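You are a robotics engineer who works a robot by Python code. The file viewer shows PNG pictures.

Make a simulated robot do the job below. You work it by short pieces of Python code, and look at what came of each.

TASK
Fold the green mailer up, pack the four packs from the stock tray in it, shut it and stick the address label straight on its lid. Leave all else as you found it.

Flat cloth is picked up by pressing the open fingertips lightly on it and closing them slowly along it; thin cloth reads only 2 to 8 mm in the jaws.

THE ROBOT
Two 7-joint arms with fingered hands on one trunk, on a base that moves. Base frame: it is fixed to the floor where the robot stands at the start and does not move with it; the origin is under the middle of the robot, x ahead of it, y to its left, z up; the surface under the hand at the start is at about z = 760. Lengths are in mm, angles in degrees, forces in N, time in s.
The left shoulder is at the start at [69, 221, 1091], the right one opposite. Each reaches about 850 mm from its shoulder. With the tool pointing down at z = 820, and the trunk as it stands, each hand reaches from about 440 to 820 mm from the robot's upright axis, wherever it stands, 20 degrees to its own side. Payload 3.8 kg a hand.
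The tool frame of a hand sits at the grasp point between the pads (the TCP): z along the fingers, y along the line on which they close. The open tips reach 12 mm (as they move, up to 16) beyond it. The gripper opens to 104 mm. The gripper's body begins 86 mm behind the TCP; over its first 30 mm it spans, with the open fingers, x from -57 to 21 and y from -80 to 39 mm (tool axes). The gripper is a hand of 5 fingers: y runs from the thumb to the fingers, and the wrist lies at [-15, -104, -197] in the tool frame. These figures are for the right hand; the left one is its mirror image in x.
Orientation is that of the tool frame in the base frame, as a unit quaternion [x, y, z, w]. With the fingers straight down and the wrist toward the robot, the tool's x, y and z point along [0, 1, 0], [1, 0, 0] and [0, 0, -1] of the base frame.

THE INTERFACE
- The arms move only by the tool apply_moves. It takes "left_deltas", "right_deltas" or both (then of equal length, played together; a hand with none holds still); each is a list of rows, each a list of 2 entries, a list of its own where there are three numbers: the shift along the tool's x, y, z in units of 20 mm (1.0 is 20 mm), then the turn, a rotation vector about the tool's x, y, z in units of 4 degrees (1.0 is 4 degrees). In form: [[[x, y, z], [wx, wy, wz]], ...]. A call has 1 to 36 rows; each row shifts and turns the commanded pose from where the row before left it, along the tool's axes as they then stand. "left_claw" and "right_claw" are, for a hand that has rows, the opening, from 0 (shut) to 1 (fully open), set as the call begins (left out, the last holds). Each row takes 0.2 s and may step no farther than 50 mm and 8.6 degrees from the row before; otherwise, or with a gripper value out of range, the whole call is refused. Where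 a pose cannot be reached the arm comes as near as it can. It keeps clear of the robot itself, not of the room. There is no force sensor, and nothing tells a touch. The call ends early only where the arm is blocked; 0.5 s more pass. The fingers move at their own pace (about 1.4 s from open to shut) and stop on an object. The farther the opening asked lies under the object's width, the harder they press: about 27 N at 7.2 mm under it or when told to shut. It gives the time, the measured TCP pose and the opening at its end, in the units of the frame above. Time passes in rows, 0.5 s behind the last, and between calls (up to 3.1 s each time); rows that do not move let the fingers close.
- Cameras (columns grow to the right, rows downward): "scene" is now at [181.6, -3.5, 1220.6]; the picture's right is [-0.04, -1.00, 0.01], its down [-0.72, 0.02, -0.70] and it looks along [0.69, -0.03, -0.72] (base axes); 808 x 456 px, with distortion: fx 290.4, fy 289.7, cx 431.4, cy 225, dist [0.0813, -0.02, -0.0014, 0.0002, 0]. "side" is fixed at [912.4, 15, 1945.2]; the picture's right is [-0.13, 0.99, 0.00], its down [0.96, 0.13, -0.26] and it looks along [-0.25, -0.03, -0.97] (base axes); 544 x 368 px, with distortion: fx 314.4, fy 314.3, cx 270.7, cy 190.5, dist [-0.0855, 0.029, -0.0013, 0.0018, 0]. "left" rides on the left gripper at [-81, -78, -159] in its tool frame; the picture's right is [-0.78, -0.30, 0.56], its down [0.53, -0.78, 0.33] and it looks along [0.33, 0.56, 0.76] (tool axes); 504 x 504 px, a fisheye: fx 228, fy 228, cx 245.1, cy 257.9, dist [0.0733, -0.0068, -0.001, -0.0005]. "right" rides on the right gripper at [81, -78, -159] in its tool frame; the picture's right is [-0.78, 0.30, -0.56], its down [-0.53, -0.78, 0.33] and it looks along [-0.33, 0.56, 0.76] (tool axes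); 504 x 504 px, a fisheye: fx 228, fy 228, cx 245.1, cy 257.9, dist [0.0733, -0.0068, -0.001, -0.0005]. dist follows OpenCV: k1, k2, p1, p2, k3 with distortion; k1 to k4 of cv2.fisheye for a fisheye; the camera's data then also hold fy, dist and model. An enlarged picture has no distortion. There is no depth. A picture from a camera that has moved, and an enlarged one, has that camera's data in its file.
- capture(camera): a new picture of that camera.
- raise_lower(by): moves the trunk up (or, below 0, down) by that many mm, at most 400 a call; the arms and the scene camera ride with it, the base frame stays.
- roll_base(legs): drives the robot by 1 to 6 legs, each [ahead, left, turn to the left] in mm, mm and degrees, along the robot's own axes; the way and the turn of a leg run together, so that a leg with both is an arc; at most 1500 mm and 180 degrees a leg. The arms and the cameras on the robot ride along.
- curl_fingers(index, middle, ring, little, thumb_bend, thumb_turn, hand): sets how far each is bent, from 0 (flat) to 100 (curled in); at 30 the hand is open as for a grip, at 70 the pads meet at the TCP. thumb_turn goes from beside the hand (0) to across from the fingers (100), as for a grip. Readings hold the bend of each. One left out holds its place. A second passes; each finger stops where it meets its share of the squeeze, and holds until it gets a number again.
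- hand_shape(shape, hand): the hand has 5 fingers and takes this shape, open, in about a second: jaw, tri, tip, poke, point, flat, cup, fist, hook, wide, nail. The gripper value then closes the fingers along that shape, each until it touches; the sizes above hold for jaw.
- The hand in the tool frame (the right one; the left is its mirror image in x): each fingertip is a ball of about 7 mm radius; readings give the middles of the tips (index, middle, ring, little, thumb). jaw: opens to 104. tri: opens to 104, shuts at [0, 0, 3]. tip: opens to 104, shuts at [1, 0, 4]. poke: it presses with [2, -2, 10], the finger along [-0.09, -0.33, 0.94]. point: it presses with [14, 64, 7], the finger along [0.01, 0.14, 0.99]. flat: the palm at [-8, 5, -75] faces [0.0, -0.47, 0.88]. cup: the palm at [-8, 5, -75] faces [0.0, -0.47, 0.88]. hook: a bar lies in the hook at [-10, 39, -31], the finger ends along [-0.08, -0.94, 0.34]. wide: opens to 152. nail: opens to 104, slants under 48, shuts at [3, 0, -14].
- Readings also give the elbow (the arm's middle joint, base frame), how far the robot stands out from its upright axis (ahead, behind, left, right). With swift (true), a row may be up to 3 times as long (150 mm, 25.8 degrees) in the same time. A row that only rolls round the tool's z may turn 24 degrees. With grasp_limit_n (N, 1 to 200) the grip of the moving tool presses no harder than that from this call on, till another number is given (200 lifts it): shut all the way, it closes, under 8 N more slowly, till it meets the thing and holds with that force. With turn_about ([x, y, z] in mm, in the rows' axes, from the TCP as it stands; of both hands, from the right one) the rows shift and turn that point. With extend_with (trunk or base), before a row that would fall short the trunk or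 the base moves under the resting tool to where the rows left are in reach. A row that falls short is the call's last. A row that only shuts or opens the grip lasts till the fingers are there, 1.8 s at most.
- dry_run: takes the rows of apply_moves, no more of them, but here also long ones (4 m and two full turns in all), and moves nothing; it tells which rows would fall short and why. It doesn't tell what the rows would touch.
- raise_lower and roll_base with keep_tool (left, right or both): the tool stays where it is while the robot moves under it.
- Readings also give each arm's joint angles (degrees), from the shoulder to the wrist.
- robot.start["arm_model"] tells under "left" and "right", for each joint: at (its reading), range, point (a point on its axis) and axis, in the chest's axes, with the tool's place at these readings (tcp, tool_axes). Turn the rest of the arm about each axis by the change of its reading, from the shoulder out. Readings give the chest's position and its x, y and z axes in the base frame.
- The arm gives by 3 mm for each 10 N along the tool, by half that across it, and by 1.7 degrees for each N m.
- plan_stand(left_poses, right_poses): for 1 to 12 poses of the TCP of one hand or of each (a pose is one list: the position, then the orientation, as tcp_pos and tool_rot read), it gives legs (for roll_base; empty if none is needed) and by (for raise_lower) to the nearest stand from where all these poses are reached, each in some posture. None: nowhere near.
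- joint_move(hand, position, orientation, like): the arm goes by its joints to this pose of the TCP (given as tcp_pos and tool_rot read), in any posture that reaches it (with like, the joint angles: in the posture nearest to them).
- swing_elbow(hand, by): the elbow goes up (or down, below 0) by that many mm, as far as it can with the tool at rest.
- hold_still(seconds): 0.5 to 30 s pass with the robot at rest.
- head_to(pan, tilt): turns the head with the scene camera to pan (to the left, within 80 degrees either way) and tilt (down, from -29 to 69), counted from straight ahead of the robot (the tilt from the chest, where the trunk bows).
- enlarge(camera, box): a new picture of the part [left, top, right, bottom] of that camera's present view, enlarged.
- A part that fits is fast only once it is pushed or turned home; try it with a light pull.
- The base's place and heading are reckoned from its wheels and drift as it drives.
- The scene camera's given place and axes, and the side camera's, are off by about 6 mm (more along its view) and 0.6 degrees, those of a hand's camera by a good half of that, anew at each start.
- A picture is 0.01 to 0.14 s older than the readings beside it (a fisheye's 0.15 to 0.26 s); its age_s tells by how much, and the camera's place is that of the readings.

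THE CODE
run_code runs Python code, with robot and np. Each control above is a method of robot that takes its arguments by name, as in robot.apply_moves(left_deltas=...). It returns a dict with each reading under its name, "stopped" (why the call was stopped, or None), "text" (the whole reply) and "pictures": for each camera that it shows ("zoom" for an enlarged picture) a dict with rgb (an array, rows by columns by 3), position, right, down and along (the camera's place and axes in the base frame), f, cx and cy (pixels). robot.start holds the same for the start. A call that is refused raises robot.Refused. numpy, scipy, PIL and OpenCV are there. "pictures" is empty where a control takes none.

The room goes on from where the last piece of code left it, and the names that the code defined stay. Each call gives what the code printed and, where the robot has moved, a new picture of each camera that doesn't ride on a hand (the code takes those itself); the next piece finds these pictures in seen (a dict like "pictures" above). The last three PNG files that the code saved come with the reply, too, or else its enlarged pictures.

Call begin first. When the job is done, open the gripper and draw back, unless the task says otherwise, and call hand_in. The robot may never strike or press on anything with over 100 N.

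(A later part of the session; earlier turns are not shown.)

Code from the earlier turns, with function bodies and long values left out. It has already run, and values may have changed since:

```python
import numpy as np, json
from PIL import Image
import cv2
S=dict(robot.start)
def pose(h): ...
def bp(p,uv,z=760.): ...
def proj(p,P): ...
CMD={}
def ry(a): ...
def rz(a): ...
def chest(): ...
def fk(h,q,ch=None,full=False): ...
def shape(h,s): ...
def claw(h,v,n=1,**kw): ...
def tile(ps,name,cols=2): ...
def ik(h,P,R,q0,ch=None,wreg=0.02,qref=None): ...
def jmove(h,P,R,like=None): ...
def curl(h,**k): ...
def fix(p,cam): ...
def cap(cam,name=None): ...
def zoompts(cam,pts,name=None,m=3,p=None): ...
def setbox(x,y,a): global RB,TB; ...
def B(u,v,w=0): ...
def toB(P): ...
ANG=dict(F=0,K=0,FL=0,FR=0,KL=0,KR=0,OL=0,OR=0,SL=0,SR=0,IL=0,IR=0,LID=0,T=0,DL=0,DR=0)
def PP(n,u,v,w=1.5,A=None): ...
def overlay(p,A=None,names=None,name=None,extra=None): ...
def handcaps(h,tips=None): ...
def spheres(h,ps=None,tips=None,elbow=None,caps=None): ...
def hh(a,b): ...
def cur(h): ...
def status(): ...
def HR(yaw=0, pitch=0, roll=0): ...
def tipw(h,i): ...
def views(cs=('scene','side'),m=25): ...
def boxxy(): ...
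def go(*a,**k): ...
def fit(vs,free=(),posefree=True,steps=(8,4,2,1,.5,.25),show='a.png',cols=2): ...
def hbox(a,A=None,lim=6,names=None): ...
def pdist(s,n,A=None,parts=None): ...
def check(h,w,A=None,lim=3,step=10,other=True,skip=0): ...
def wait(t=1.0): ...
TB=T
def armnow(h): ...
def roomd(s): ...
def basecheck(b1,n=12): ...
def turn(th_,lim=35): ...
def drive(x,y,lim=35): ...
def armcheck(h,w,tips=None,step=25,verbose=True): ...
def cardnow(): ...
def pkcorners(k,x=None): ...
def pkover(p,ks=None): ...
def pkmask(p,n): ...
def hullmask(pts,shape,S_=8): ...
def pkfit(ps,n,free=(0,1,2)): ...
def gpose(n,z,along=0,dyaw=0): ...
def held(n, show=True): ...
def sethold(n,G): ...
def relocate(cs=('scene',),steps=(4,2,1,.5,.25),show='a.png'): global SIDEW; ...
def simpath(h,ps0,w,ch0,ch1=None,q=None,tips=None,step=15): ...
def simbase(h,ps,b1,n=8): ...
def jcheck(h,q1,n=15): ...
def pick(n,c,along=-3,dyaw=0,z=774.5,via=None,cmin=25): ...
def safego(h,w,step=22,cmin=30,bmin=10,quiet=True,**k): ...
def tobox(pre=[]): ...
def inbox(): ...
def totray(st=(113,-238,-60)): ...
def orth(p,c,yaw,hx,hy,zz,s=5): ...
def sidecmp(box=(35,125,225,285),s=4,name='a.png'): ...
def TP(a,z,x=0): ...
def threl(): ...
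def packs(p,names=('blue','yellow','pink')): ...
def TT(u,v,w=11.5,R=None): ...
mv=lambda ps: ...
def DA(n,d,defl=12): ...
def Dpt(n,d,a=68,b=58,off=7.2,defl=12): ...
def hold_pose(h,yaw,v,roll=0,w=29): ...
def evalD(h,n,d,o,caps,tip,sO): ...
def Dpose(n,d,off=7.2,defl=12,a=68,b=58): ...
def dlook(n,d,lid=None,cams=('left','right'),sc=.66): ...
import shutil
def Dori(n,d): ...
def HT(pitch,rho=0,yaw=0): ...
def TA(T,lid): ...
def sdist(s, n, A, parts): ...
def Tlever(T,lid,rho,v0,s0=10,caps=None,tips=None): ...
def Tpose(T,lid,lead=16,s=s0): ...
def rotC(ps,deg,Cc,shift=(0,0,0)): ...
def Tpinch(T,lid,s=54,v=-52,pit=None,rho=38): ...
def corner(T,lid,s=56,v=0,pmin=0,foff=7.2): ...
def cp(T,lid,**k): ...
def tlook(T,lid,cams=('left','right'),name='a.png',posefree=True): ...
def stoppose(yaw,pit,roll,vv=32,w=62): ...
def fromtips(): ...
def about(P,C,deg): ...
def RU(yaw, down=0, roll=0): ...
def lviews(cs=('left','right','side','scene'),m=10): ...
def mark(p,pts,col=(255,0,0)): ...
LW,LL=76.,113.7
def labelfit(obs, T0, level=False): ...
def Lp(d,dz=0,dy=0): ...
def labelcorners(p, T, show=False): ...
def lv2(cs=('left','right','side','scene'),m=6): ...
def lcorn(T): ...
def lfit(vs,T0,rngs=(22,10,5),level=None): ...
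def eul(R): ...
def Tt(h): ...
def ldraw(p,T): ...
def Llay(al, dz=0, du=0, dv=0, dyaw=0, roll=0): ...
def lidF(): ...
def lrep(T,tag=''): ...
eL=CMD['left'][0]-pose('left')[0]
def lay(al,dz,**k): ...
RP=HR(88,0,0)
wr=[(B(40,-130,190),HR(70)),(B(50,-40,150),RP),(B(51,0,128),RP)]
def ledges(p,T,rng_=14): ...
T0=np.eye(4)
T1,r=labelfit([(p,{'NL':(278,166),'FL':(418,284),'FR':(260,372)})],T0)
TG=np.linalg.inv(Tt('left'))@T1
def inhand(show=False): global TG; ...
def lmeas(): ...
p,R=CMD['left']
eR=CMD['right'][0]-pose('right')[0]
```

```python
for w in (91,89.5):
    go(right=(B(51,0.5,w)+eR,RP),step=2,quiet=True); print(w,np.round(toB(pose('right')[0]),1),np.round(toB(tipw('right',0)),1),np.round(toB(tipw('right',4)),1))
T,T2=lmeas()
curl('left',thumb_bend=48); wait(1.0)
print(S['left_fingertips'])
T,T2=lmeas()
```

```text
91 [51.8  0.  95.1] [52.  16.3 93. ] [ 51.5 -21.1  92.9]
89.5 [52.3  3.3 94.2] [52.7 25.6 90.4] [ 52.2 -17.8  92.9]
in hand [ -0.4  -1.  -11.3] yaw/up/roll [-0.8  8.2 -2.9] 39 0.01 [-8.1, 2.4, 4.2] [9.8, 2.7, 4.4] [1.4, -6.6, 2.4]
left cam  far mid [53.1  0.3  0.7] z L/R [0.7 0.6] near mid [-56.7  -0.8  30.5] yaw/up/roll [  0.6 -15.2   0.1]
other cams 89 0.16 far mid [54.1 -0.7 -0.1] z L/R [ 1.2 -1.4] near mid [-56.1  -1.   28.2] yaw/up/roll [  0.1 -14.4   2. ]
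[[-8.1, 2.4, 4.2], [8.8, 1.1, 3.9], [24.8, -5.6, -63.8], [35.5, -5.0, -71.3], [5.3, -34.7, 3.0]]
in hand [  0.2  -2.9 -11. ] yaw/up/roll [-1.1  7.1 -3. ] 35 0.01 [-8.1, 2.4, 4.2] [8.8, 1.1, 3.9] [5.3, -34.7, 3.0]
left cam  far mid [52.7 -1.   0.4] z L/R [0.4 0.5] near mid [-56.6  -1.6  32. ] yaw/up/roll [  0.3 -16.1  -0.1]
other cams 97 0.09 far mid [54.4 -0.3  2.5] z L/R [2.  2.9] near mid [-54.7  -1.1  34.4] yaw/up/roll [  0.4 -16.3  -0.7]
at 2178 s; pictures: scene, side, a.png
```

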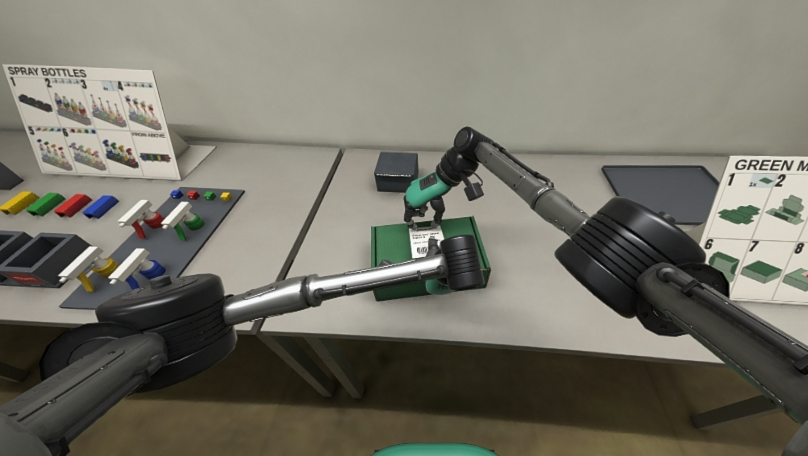

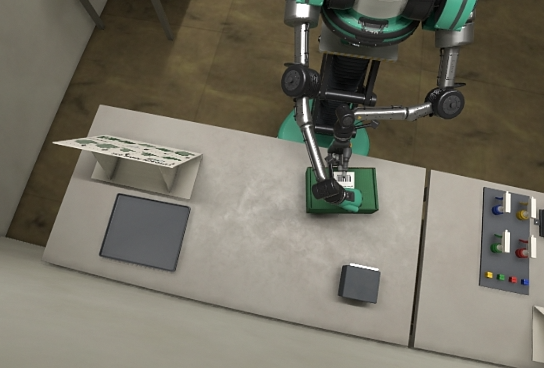

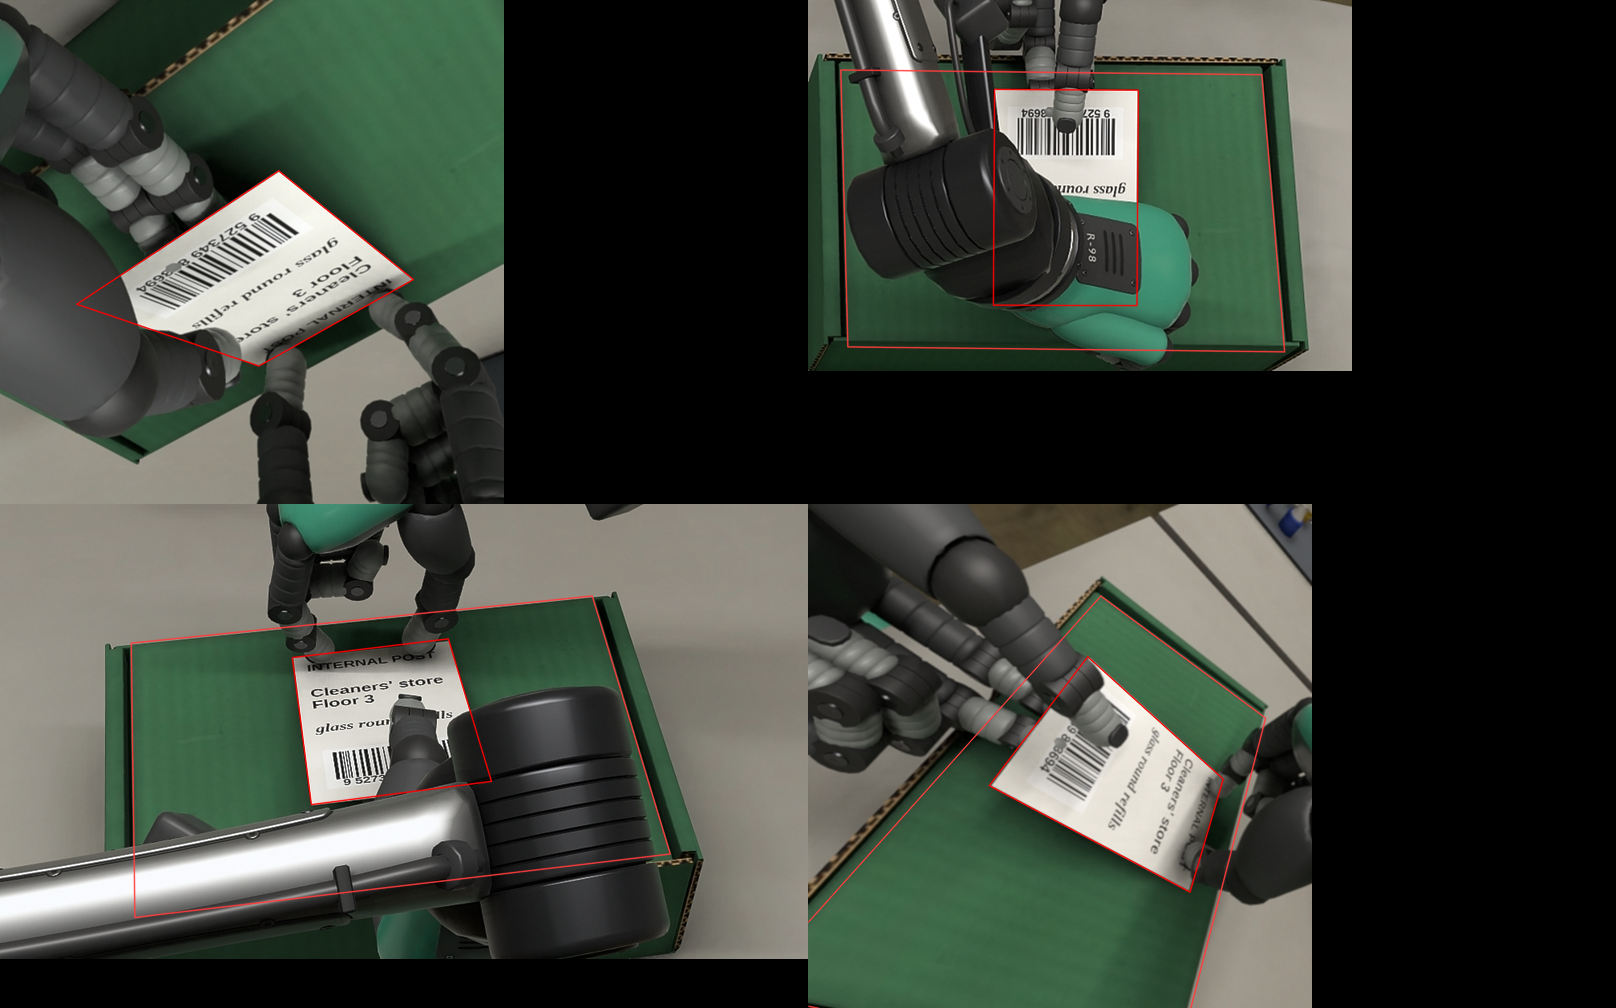

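```python
p,R=CMD['left']; print(hbox(cur('left'),lim=15,names=['LID','F']))
go(left=[(p+RB@np.array([-8,0,-2.5]),R),(p+RB@np.array([-26,0,-3]),R)],step=2)
go(left=(p+RB@np.array([-45,0,15]),R),step=6)
print(np.round(toB(pose('right')[0]),1),np.round(toB(tipw('right',0)),1),np.round(toB(tipw('right',4)),1))
def lflat(cams=('side','scene','right','left'),T0=None):
    vs=[zoompts(c,[B(u,v,w) for u in(-85,85) for v in vv for w in(75,100)],m=2) for c,vv in(('side',(-125,125)),('scene',(-125,125)),('right',(-45,45)),('left',(-45,45))) if c in cams]
    if T0 is None:
        X=np.eye(4); X[:3,3]=[-LL/2-3,0,.5]; T0=lidF()@X
    T2,n,r=lfit(vs,T0,(14,8,4)); lrep(T2,'cams %d %.2f'%(n,r))
    tile([overlay(dict(v,rgb=ldraw(v,T2)),names=['LID']) for v in vs],'a.png',2); return T2,vs
T2,vs=lflat()
```

```text
LID:mid1 13, LID:mid2 13, LID:mid0 14, F:mid1 11, F:mid0 11, F:ring0 14
left at [509.8 244.9 860.5] err [-0.54  1.73  2.23] aerr 0.1 w 25.2 q [51.7, 17.7, -83.5, 101.9, 18.9, -93.7, -92.4]
left at [490.2 242.3 877.8] err [-1.29  1.53  1.53] aerr 0.1 w 26.0 q [51.7, 18.0, -83.3, 106.8, 19.1, -98.0, -91.0]
[50.8  0.7 92.4] [51.1 22.8 88.3] [ 51.4 -22.1  90.7]
cams 162 0.21 far mid [53.7  0.1 -0.2] z L/R [-0.2 -0.1] near mid [-60.   -0.7  -1.3] yaw/up/roll [ 0.4  0.6 -0.1]
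at 2183 s; pictures: scene, side, a.png
```

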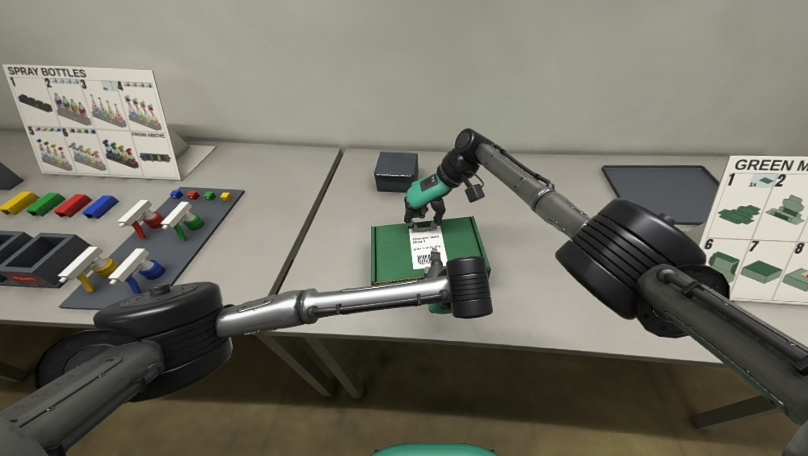

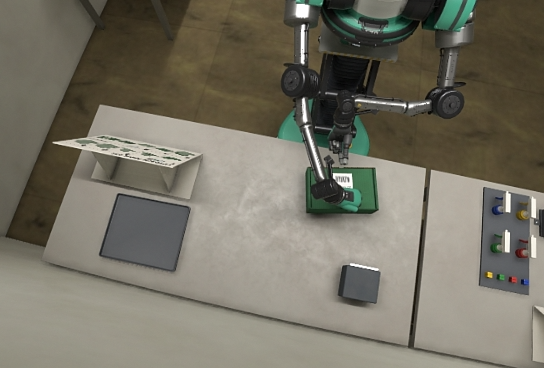

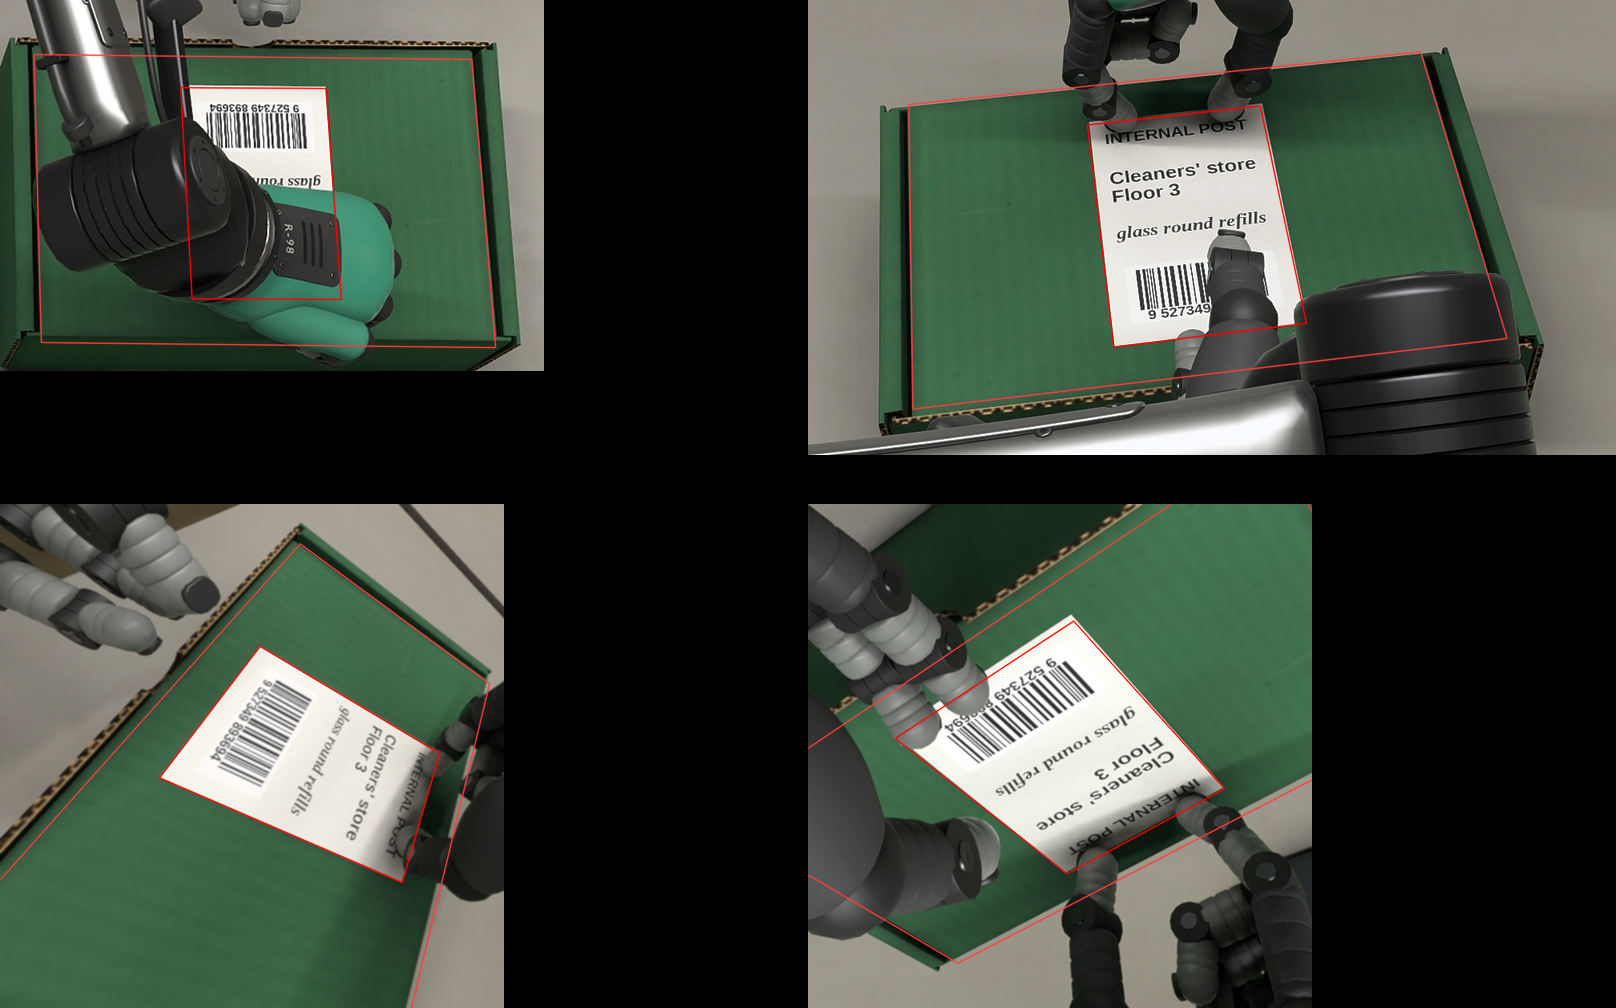

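```python
p,R=CMD['left']; ways=[(p+np.array([-5,25,45]),R),(p+np.array([25,230,90]),RU(-5,20))]
check('left',ways,lim=10); safego('left',ways,step=18)
def press(u,v,R,d=6,hold=1.0):
    wl_=toB(PP('LID',157.5+81.5-u,v,0))[2]
    go(right=(B(u,v,wl_+19)+eR,R),step=10,quiet=True)
    go(right=(B(u,v,wl_+11-d)+eR,R),step=3,quiet=True); wait(hold)
    print('press',u,v,'lag',round(toB(pose('right')[0])[2]-(wl_+11-d),1),np.round(toB(tipw('right',0)),1),np.round(toB(tipw('right',4)),1))
    p,_=CMD['right']; go(right=(p+np.array([0,0,d+9.]),R),step=4,quiet=True)
p,R=CMD['right']; go(right=(p+np.array([0,0,16]),R),step=4,quiet=True)
RP2=HR(88,1.5,0)
for u in (25,1,-22,-45,46): press(u,0,RP2,d=7)
p,R=CMD['right']; go(right=(p+np.array([0,0,20]),R),step=8,quiet=True)
T2,vs=lflat(cams=('side','scene','right'),T0=T2)
```

```text
check left hands 59.1 room 219.5 ikerr 0.0
[  54.   74.  -69.  134.   41.  -67. -118.] (0.0, 508.8, 10) {'card': 511.5, 'box': 40, 'disp': 313.3, 'nb': 209.5, 'table': 117.4}
press 25 0 lag 5.8 [26.8 23.  86.5] [ 24.4 -23.4  85.9]
press 1 0 lag 5.7 [ 2.9 22.  86.1] [  1.  -24.5  85.6]
press -22 0 lag 6.5 [-19.7  24.1  86.5] [-21.5 -22.3  86.7]
press -45 0 lag 5.8 [-43.1  21.9  85.5] [-44.9 -23.5  85.3]
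press 46 0 lag 6.6 [47.9 20.5 87.6] [ 45.7 -25.8  88. ]
cams 169 0.05 far mid [53.1 -0.5  2. ] z L/R [2. 2.] near mid [-60.6  -0.9   0.1] yaw/up/roll [0.2 0.9 0. ]
at 2214 s; pictures: scene, side, a.png
```

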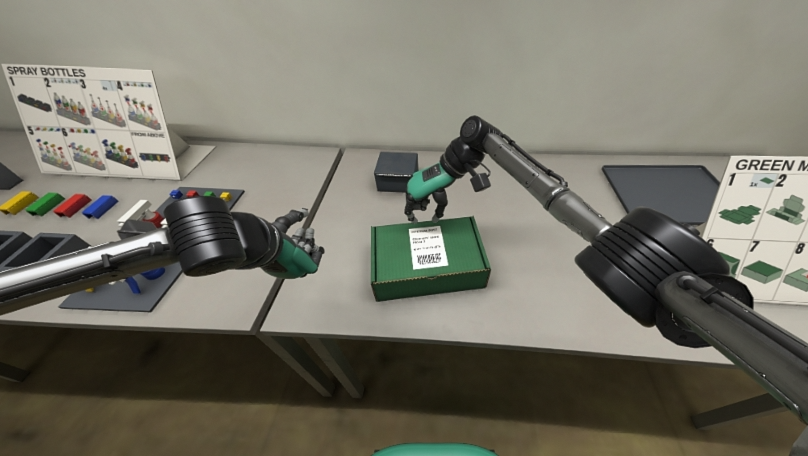

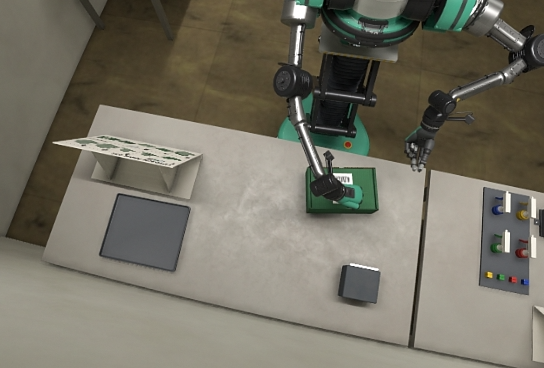

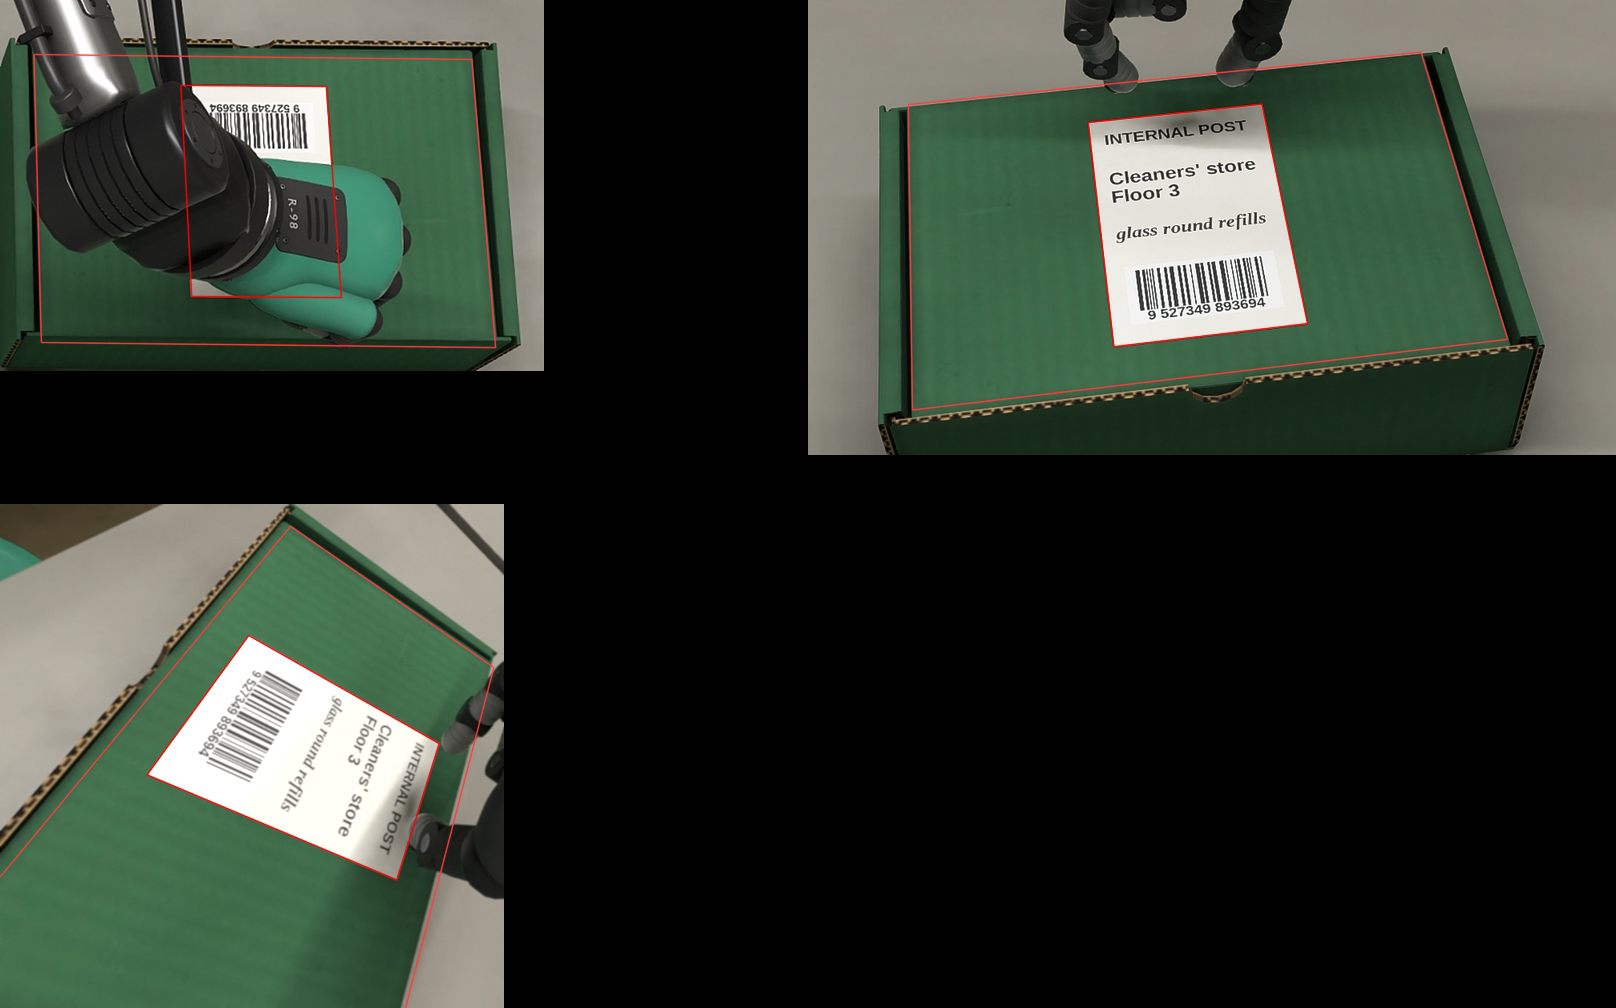

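```python
claw('right',0.44,3); wait(.5)
for u in (51,1,-49): press(u,0,RP2,d=7)
p,R=CMD['right']; go(right=(p+np.array([0,0,10]),R),step=8,quiet=True)
claw('right',0.04,3); wait(1)
for u in (-42,-20,1,22,44): press(u,-0.5,RP2,d=7,hold=1.5 if u!=1 else 3)
p,R=CMD['right']; go(right=(p+np.array([0,0,45]),R),step=10,quiet=True)
safego('right',[(B(20,-120,190),HR(65)),(B(-30,-260,210),HR(35))])
vs=views()+[cap('right'),cap('left')]; fit(vs[:2],free=(),steps=(1,.5,.25),show=None)
T2,vs=lflat(cams=('side','scene','right'),T0=T2)
```

```text
press 51 0 lag 6.7 [53.4 30.7 87.7] [ 51.  -30.1  88.2]
press 1 0 lag 5.8 [ 2.5 29.8 86. ] [  0.7 -31.3  85.5]
press -49 0 lag 5.7 [-47.6  29.8  85.2] [-49.2 -31.5  85.6]
press -42 -0.5 lag 4.6 [-42.9   6.7  84.2] [-42.7 -13.2  84.8]
press -20 -0.5 lag 5.3 [-20.4   9.3  85.3] [-20.   -8.2  85.7]
press 1 -0.5 lag 5.9 [ 1.3  6.4 86.2] [  2.3 -13.4  86.6]
press 22 -0.5 lag 7.7 [21.2  6.7 87.6] [ 21.2 -12.9  88.1]
press 44 -0.5 lag 6.3 [44.4  6.2 86.4] [ 44.9 -13.   88. ]
[ 39.  51. -28.  99.  72. -71. -18.] (0.0, 249.4, 31) {'card': 249.4, 'box': 59, 'disp': 189.5, 'nb': 473.7, 'table': 140.1}
fit {'x': 577.2, 'y': 252.6, 'a': 7.2} 55450
cams 216 0.15 far mid [53.9 -0.9  1.7] z L/R [1.8 1.5] near mid [-59.8  -1.3  -0.5] yaw/up/roll [0.2 1.1 0.2]
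at 2265 s; pictures: scene, side, a.png
```

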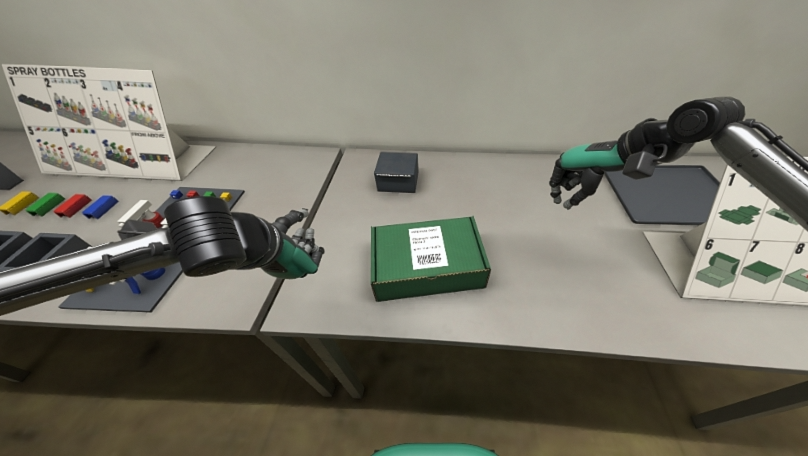

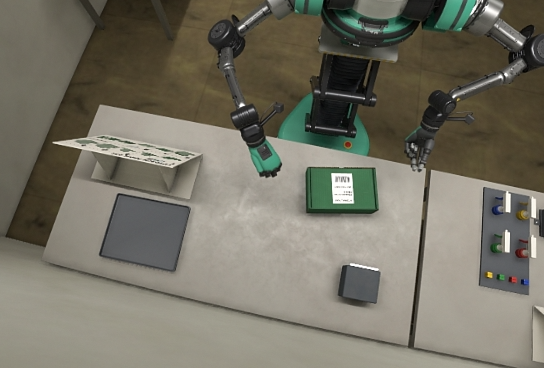

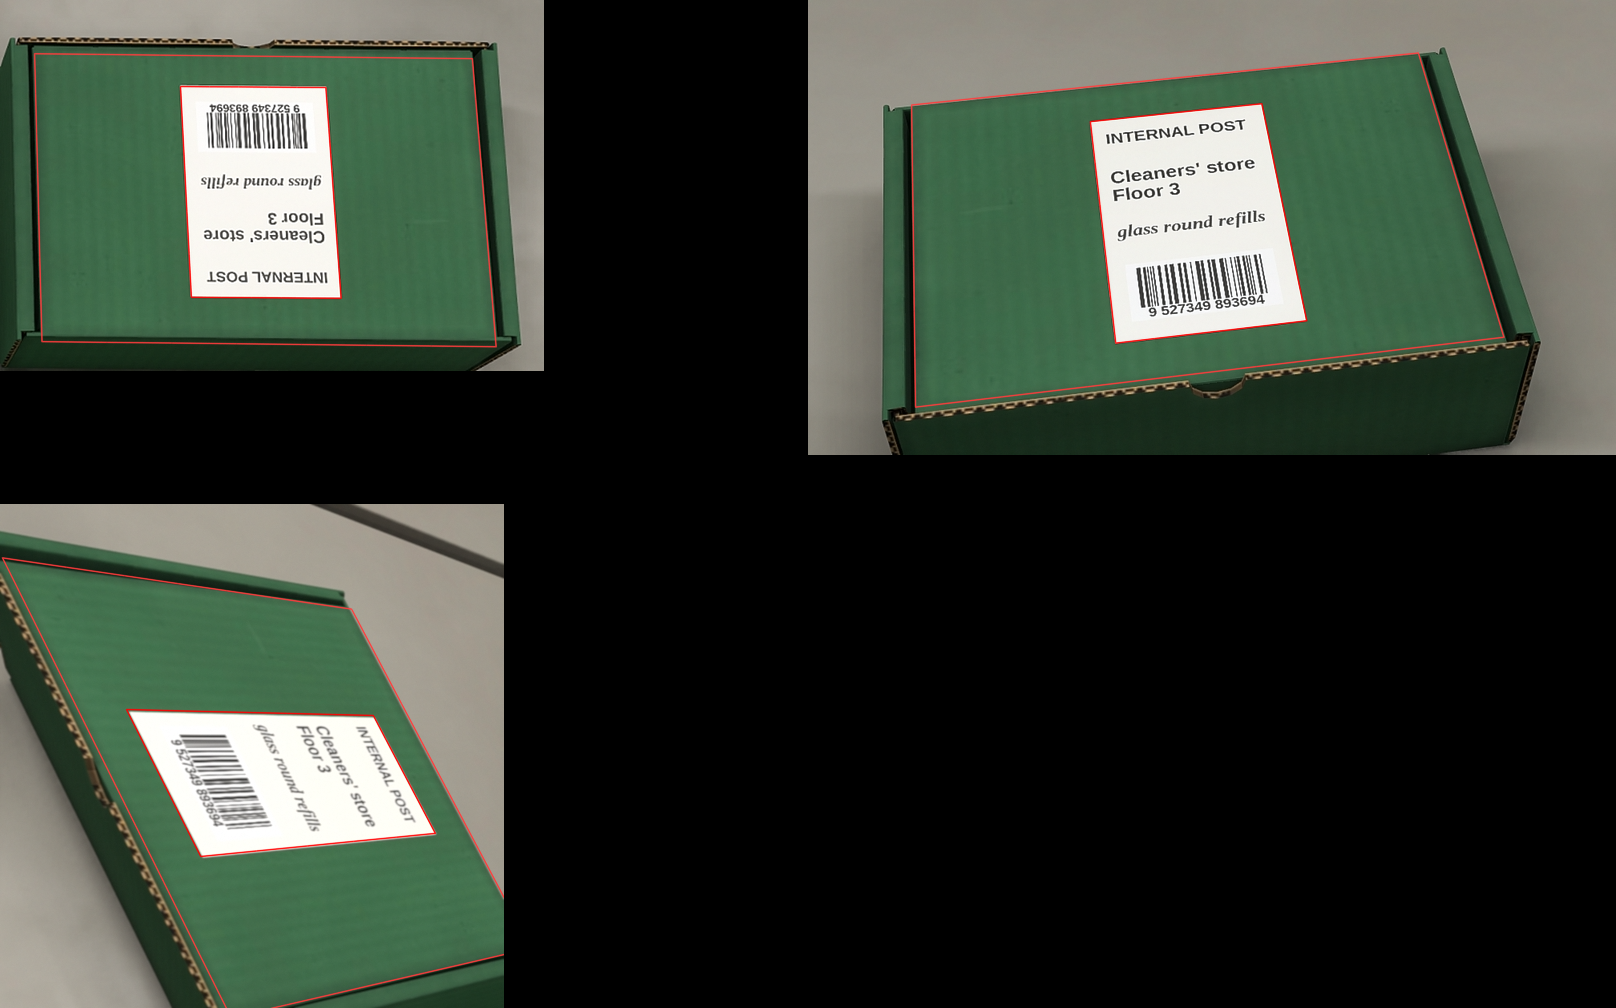

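```python
p,R=CMD['left']; safego('left',(p+np.array([30,20,70]),R),step=18)
shape('left','jaw'); shape('right','jaw'); claw('left',1.0,3); claw('right',1.0,3)
safego('right',(B(-60,-280,250),HR(28)))
wait(30); wait(30)
s0=robot.start['pictures']['side']['rgb']; s1=robot.capture(camera='side')['pictures']['side']['rgb']
big=lambda im: cv2.resize(np.ascontiguousarray(im),None,fx=1.5,fy=1.5,interpolation=cv2.INTER_CUBIC)
tile([big(s0),big(s1),big(((s0.astype(int)+s1)//2).astype(np.uint8)),big(np.clip(np.abs(s0.astype(int)-s1)*3,0,255).astype(np.uint8))],'b.png',2)
vs=[zoompts(c,[B(u,v,w) for u in(-85,85) for v in(-130,130) for w in(0,85)],m=4) for c in('scene','side','right')]
tile(vs,'c.png',2)
status(); print(pose('left')[0],pose('right')[0])
```

```text
[  61.   75.  -61.  131.   56.  -72. -127.] (0.0, 758.3, 10) {'card': 760.3, 'box': 155, 'disp': 322.4, 'nb': 262.9, 'table': 209.0}
[ 37.  62. -26. 108.  75. -70.  -7.] (0.0, 251.2, 36) {'card': 251.9, 'box': 167, 'disp': 358.5, 'nb': 720.8, 'table': 212.6}
hands (434.1, 'wrist', 'cam') card (259.6, 'wrist') L  R 
[ 546.6  492.3 1038.5] [ 554.4  -34.  1013.4]
at 2332 s; pictures: scene, side, b.png, c.png
```

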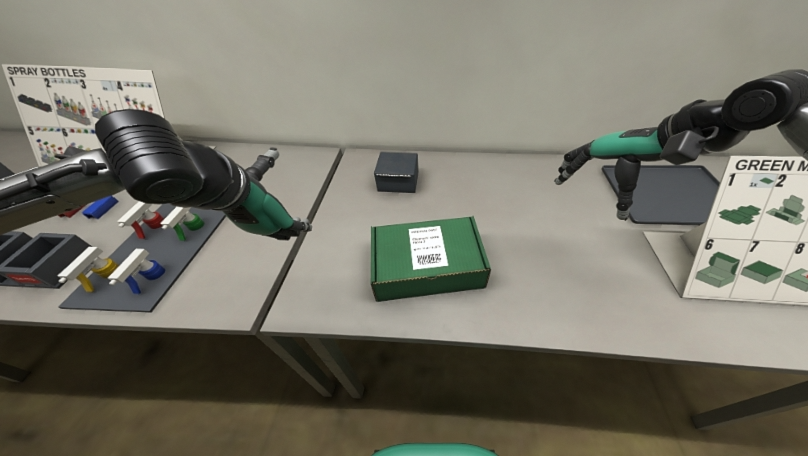

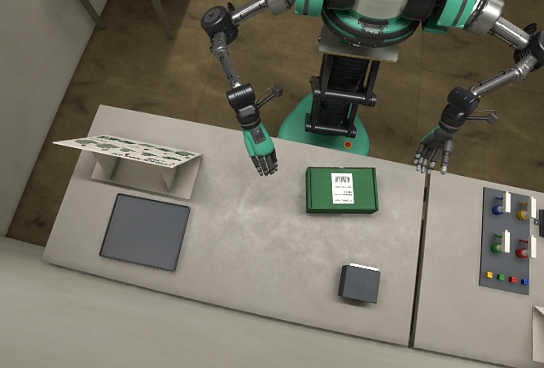

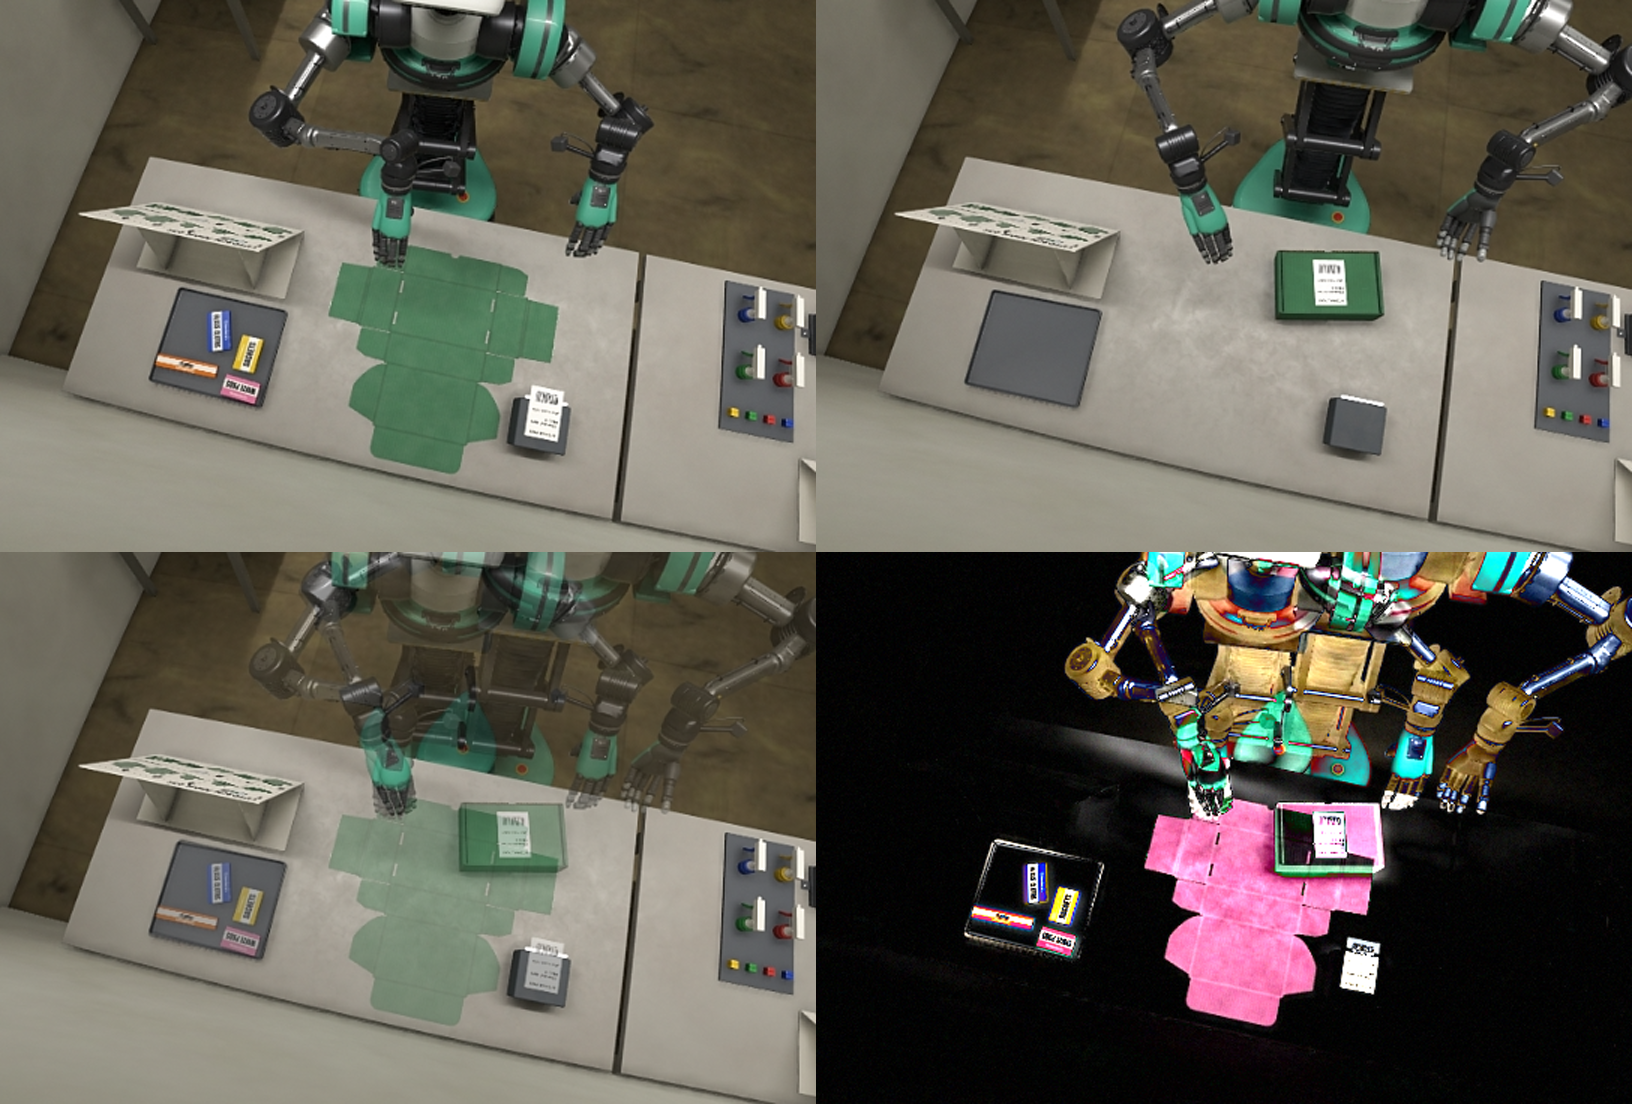

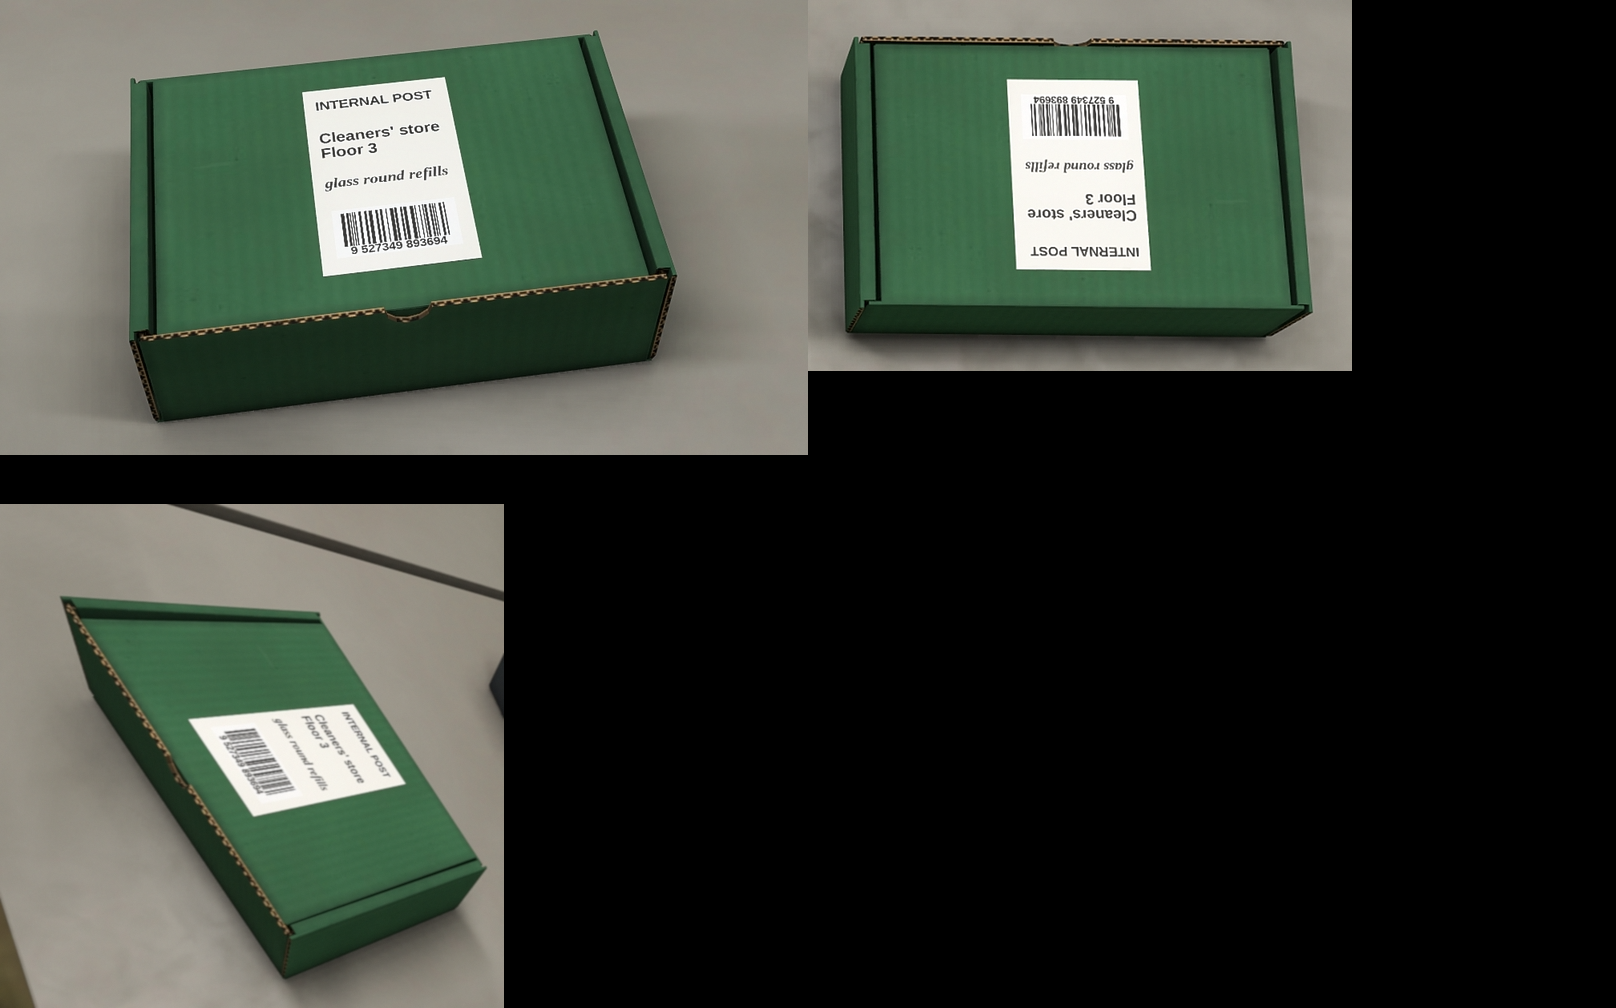

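```python
p0=fix(robot.start['pictures']['side'],'side')
im=orth(p0,[600,90],0,260,330,761,2.0); Image.fromarray(im).save('a.png')
sl=[bp(p0,np.array(uv)/1.5-0.17,761) for uv in((404,287),(398,319),(494,306),(488,338))]
print(np.round(sl,0),np.mean(sl,0),boxxy())
```

```text
[[605. -15. 761.]
 [691. -18. 761.]
 [624. 222. 761.]
 [708. 214. 761.]] [657.15 100.55 761.  ] (np.float64(577.196644344399), np.float64(252.59890434913567), 7.249999999999989)
at 2332 s; pictures: a.png
```

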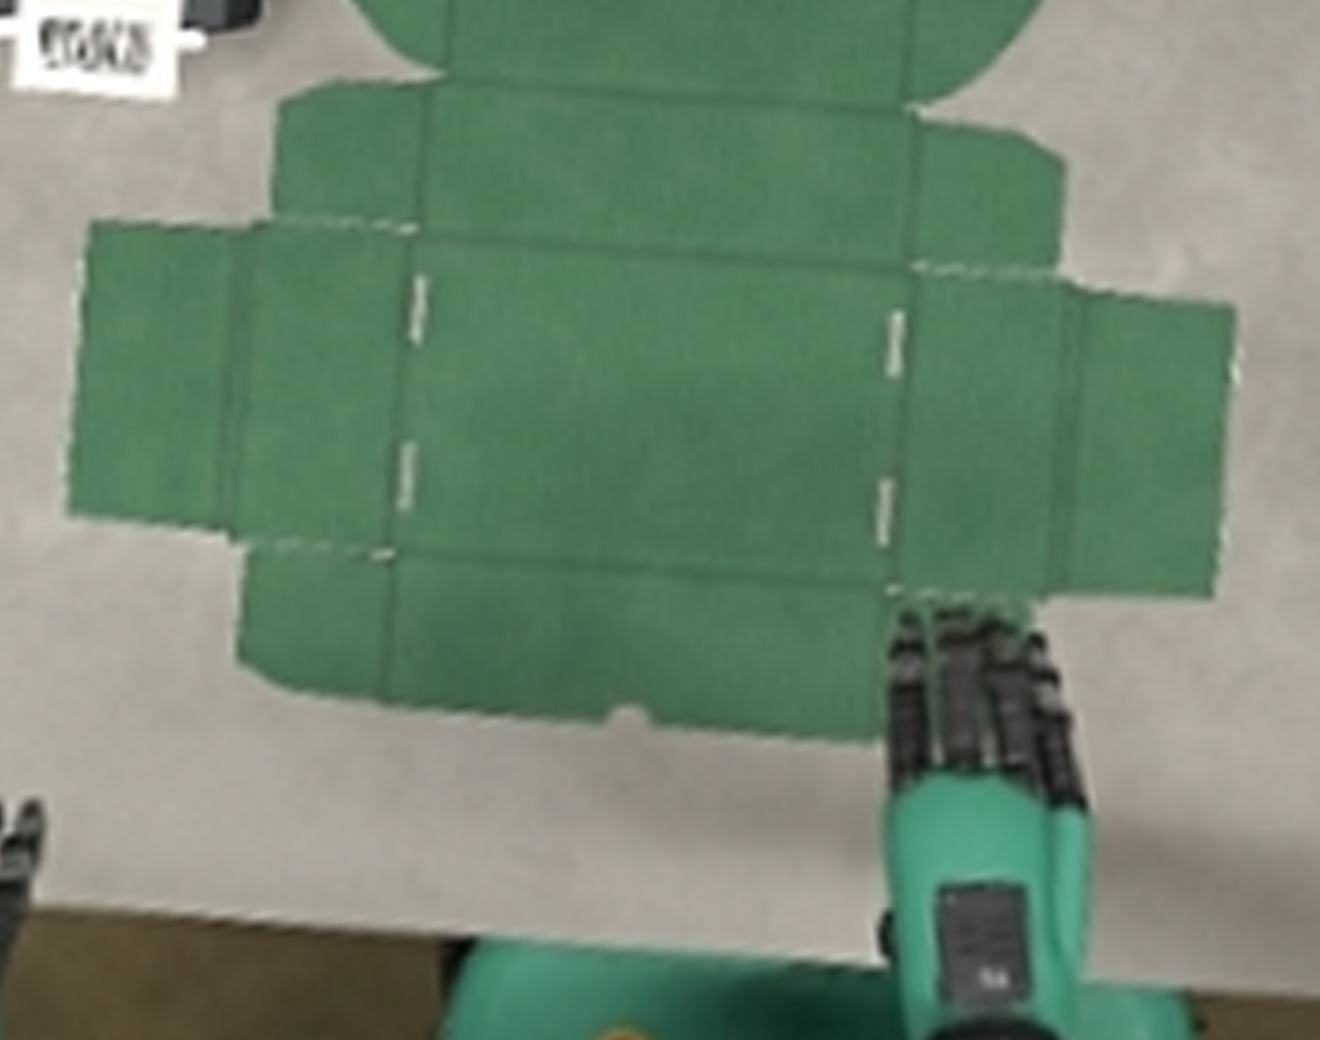

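```python
ANG['LID']=93; ANG['T']=90
tgt=(B(0,215,210),HR(0,0,-8))
q1,e1,e2=ik('left',tgt[0],tgt[1],[50,55,-55,105,45,-65,50],wreg=.05); print(np.round(q1),e1,e2,jcheck('left',q1),S['left_joint angles'])
q0=np.array(S['left_joint angles']); print([np.round(fk('left',q0+(q1-q0)*t)[0]) for t in np.linspace(0,1,6)])
tipsL=np.array(S['left_fingertips']); print(tipsL); capsL=handcaps('left',tipsL)
for yaw in (0,2,4):
    R=HR(yaw,0,-8)
    for v in np.arange(160,120,-.5):
        s=spheres('left',(B(0,v,58),R),caps=capsL); di=min(pdist(s,n,parts=('idx',)) for n in('OL','SL')); dt=min(pdist(s,n,parts=('th',)) for n in('OL','SL'))
        if min(di,dt)<=0: print(yaw,v,round(di,1),round(dt,1),hbox(s,lim=10)); break
```

```text
[ 48.  66. -51. 120.  46. -69.  62.] 0.017063843142426757 0.004203859539964974 {'card': 718.2, 'box': 141, 'disp': 250.1, 'nb': 216.7, 'table': 199.0} [60.6, 75.2, -60.6, 131.3, 56.5, -72.4, -127.4]
[array([ 546.,  492., 1039.]), array([ 546.,  513., 1026.]), array([ 539.,  519., 1007.]), array([532., 509., 988.]), array([535., 488., 975.]), array([550., 466., 971.])]
[[ -6.   54.8   3.6]
 [ 10.1  59.6   3.4]
 [ 28.   58.3  -0.4]
 [ 43.4  57.3 -19. ]
 [ -0.4 -60.1   2.3]]
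0 141.0 -0.1 4.8 FL:th2 8, FL:th1 9, KL:idx2 3, KL:idx1 4, OL:idx2 -0, OL:idx1 1, OL:th2 5, SL:idx1 2, SL:idx2 5, SL:th1 5, IL:idx2 6, IL:idx1 7
2 139.0 -0.2 0.7 FL:th2 4, FL:th1 5, KL:idx2 3, KL:idx1 4, OL:idx2 -0, OL:th2 1, OL:idx1 1, SL:th1 1, SL:idx1 2, SL:th2 3, IL:idx2 6, IL:th2 7, IL:idx1 7
4 140.0 2.7 -0.4 FL:th2 3, FL:th1 4, KL:idx2 6, KL:idx1 7, OL:th2 -0, OL:th1 0, OL:idx2 3, SL:th1 0, SL:th2 2, SL:idx1 4, IL:th2 6, IL:th1 6, IL:idx2 9
at 2332 s; pictures: none, as the robot has not moved
```

```python
jmove('left',tgt[0],tgt[1],q1)
Rp=HR(2.3,0,-8); TB0=TB.copy()
ways=[(B(0,165,130),Rp),(B(0,150,60),Rp)]
check('left',ways,lim=8); safego('left',ways,step=15,bmin=5)
# pusher frame moves with the box: translate 160 mm to the right while turning to -2 degrees
def boxT(x,y,a): T=np.eye(4); T[:3,:3]=rz(a); T[:3,3]=[x,y,761]; return T
x0,y0,a0=boxxy(); rel=np.linalg.inv(TB0); P0=rel@np.append(B(0,139,60),1); R0=rel[:3,:3]@Rp
path=[]; x,y=x0,y0
for k in range(1,17):
    a=a0+(-2.5-a0)*np.clip((k-4)/11,0,1); x+=10*np.sin(np.radians(a+6)); y-=10*np.cos(np.radians(a+6)); Tk=boxT(x,y,a); path.append(((Tk@P0)[:3],Tk[:3,:3]@R0))
r=simpath('left',CMD['left'],path,chest()); print(r,x,y,min(hh(spheres('left',ps),cur('right'))[0] for ps in path)); assert r[1]<1 and r[3]>6
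go(left=(B(0,139,60),Rp),step=3,quiet=True)
go(left=path,step=5)
p,R=CMD['left']; go(left=(p+np.array([0,15,0]),R),step=5,quiet=True); go(left=(p+np.array([0,40,110]),R),step=15,quiet=True)
setbox(x,y,-2.5); vs=views(); fit(vs,free=(),steps=(4,2,1,.5),show=None); tile([overlay(p,names=['LID','F']) for p in vs],'a.png',2)
```

```text
left at [551.3 466.8 971.6] err [1.24 0.92 0.6 ] aerr 0.2 w 103.1 q [45.7, 65.0, -48.7, 119.9, 45.0, -69.3, 61.2]
check left hands 305.8 room 193.8 ikerr 0.0
[ 38.  47. -60. 105.  21. -62.  72.] (0.0, 626.6, 25) {'card': 626.6, 'box': 11, 'disp': 193.8, 'nb': 217.1, 'table': 49.0}
(array([ 48.86,  19.11, -66.61,  81.74,  19.55, -62.68,  64.63]), 0.0, 471.4, 40) 602.136392674317 94.86507822122137 150.3
left at [608.5 234.6 820.4] err [ 0.3   0.87 -0.6 ] aerr 0.4 w 101.8 q [48.5, 19.4, -66.5, 82.3, 19.0, -62.9, 65.0]
fit {'x': 597.1, 'y': 96.9, 'a': -2.5} 52600
at 2352 s; pictures: scene, side, a.png
```

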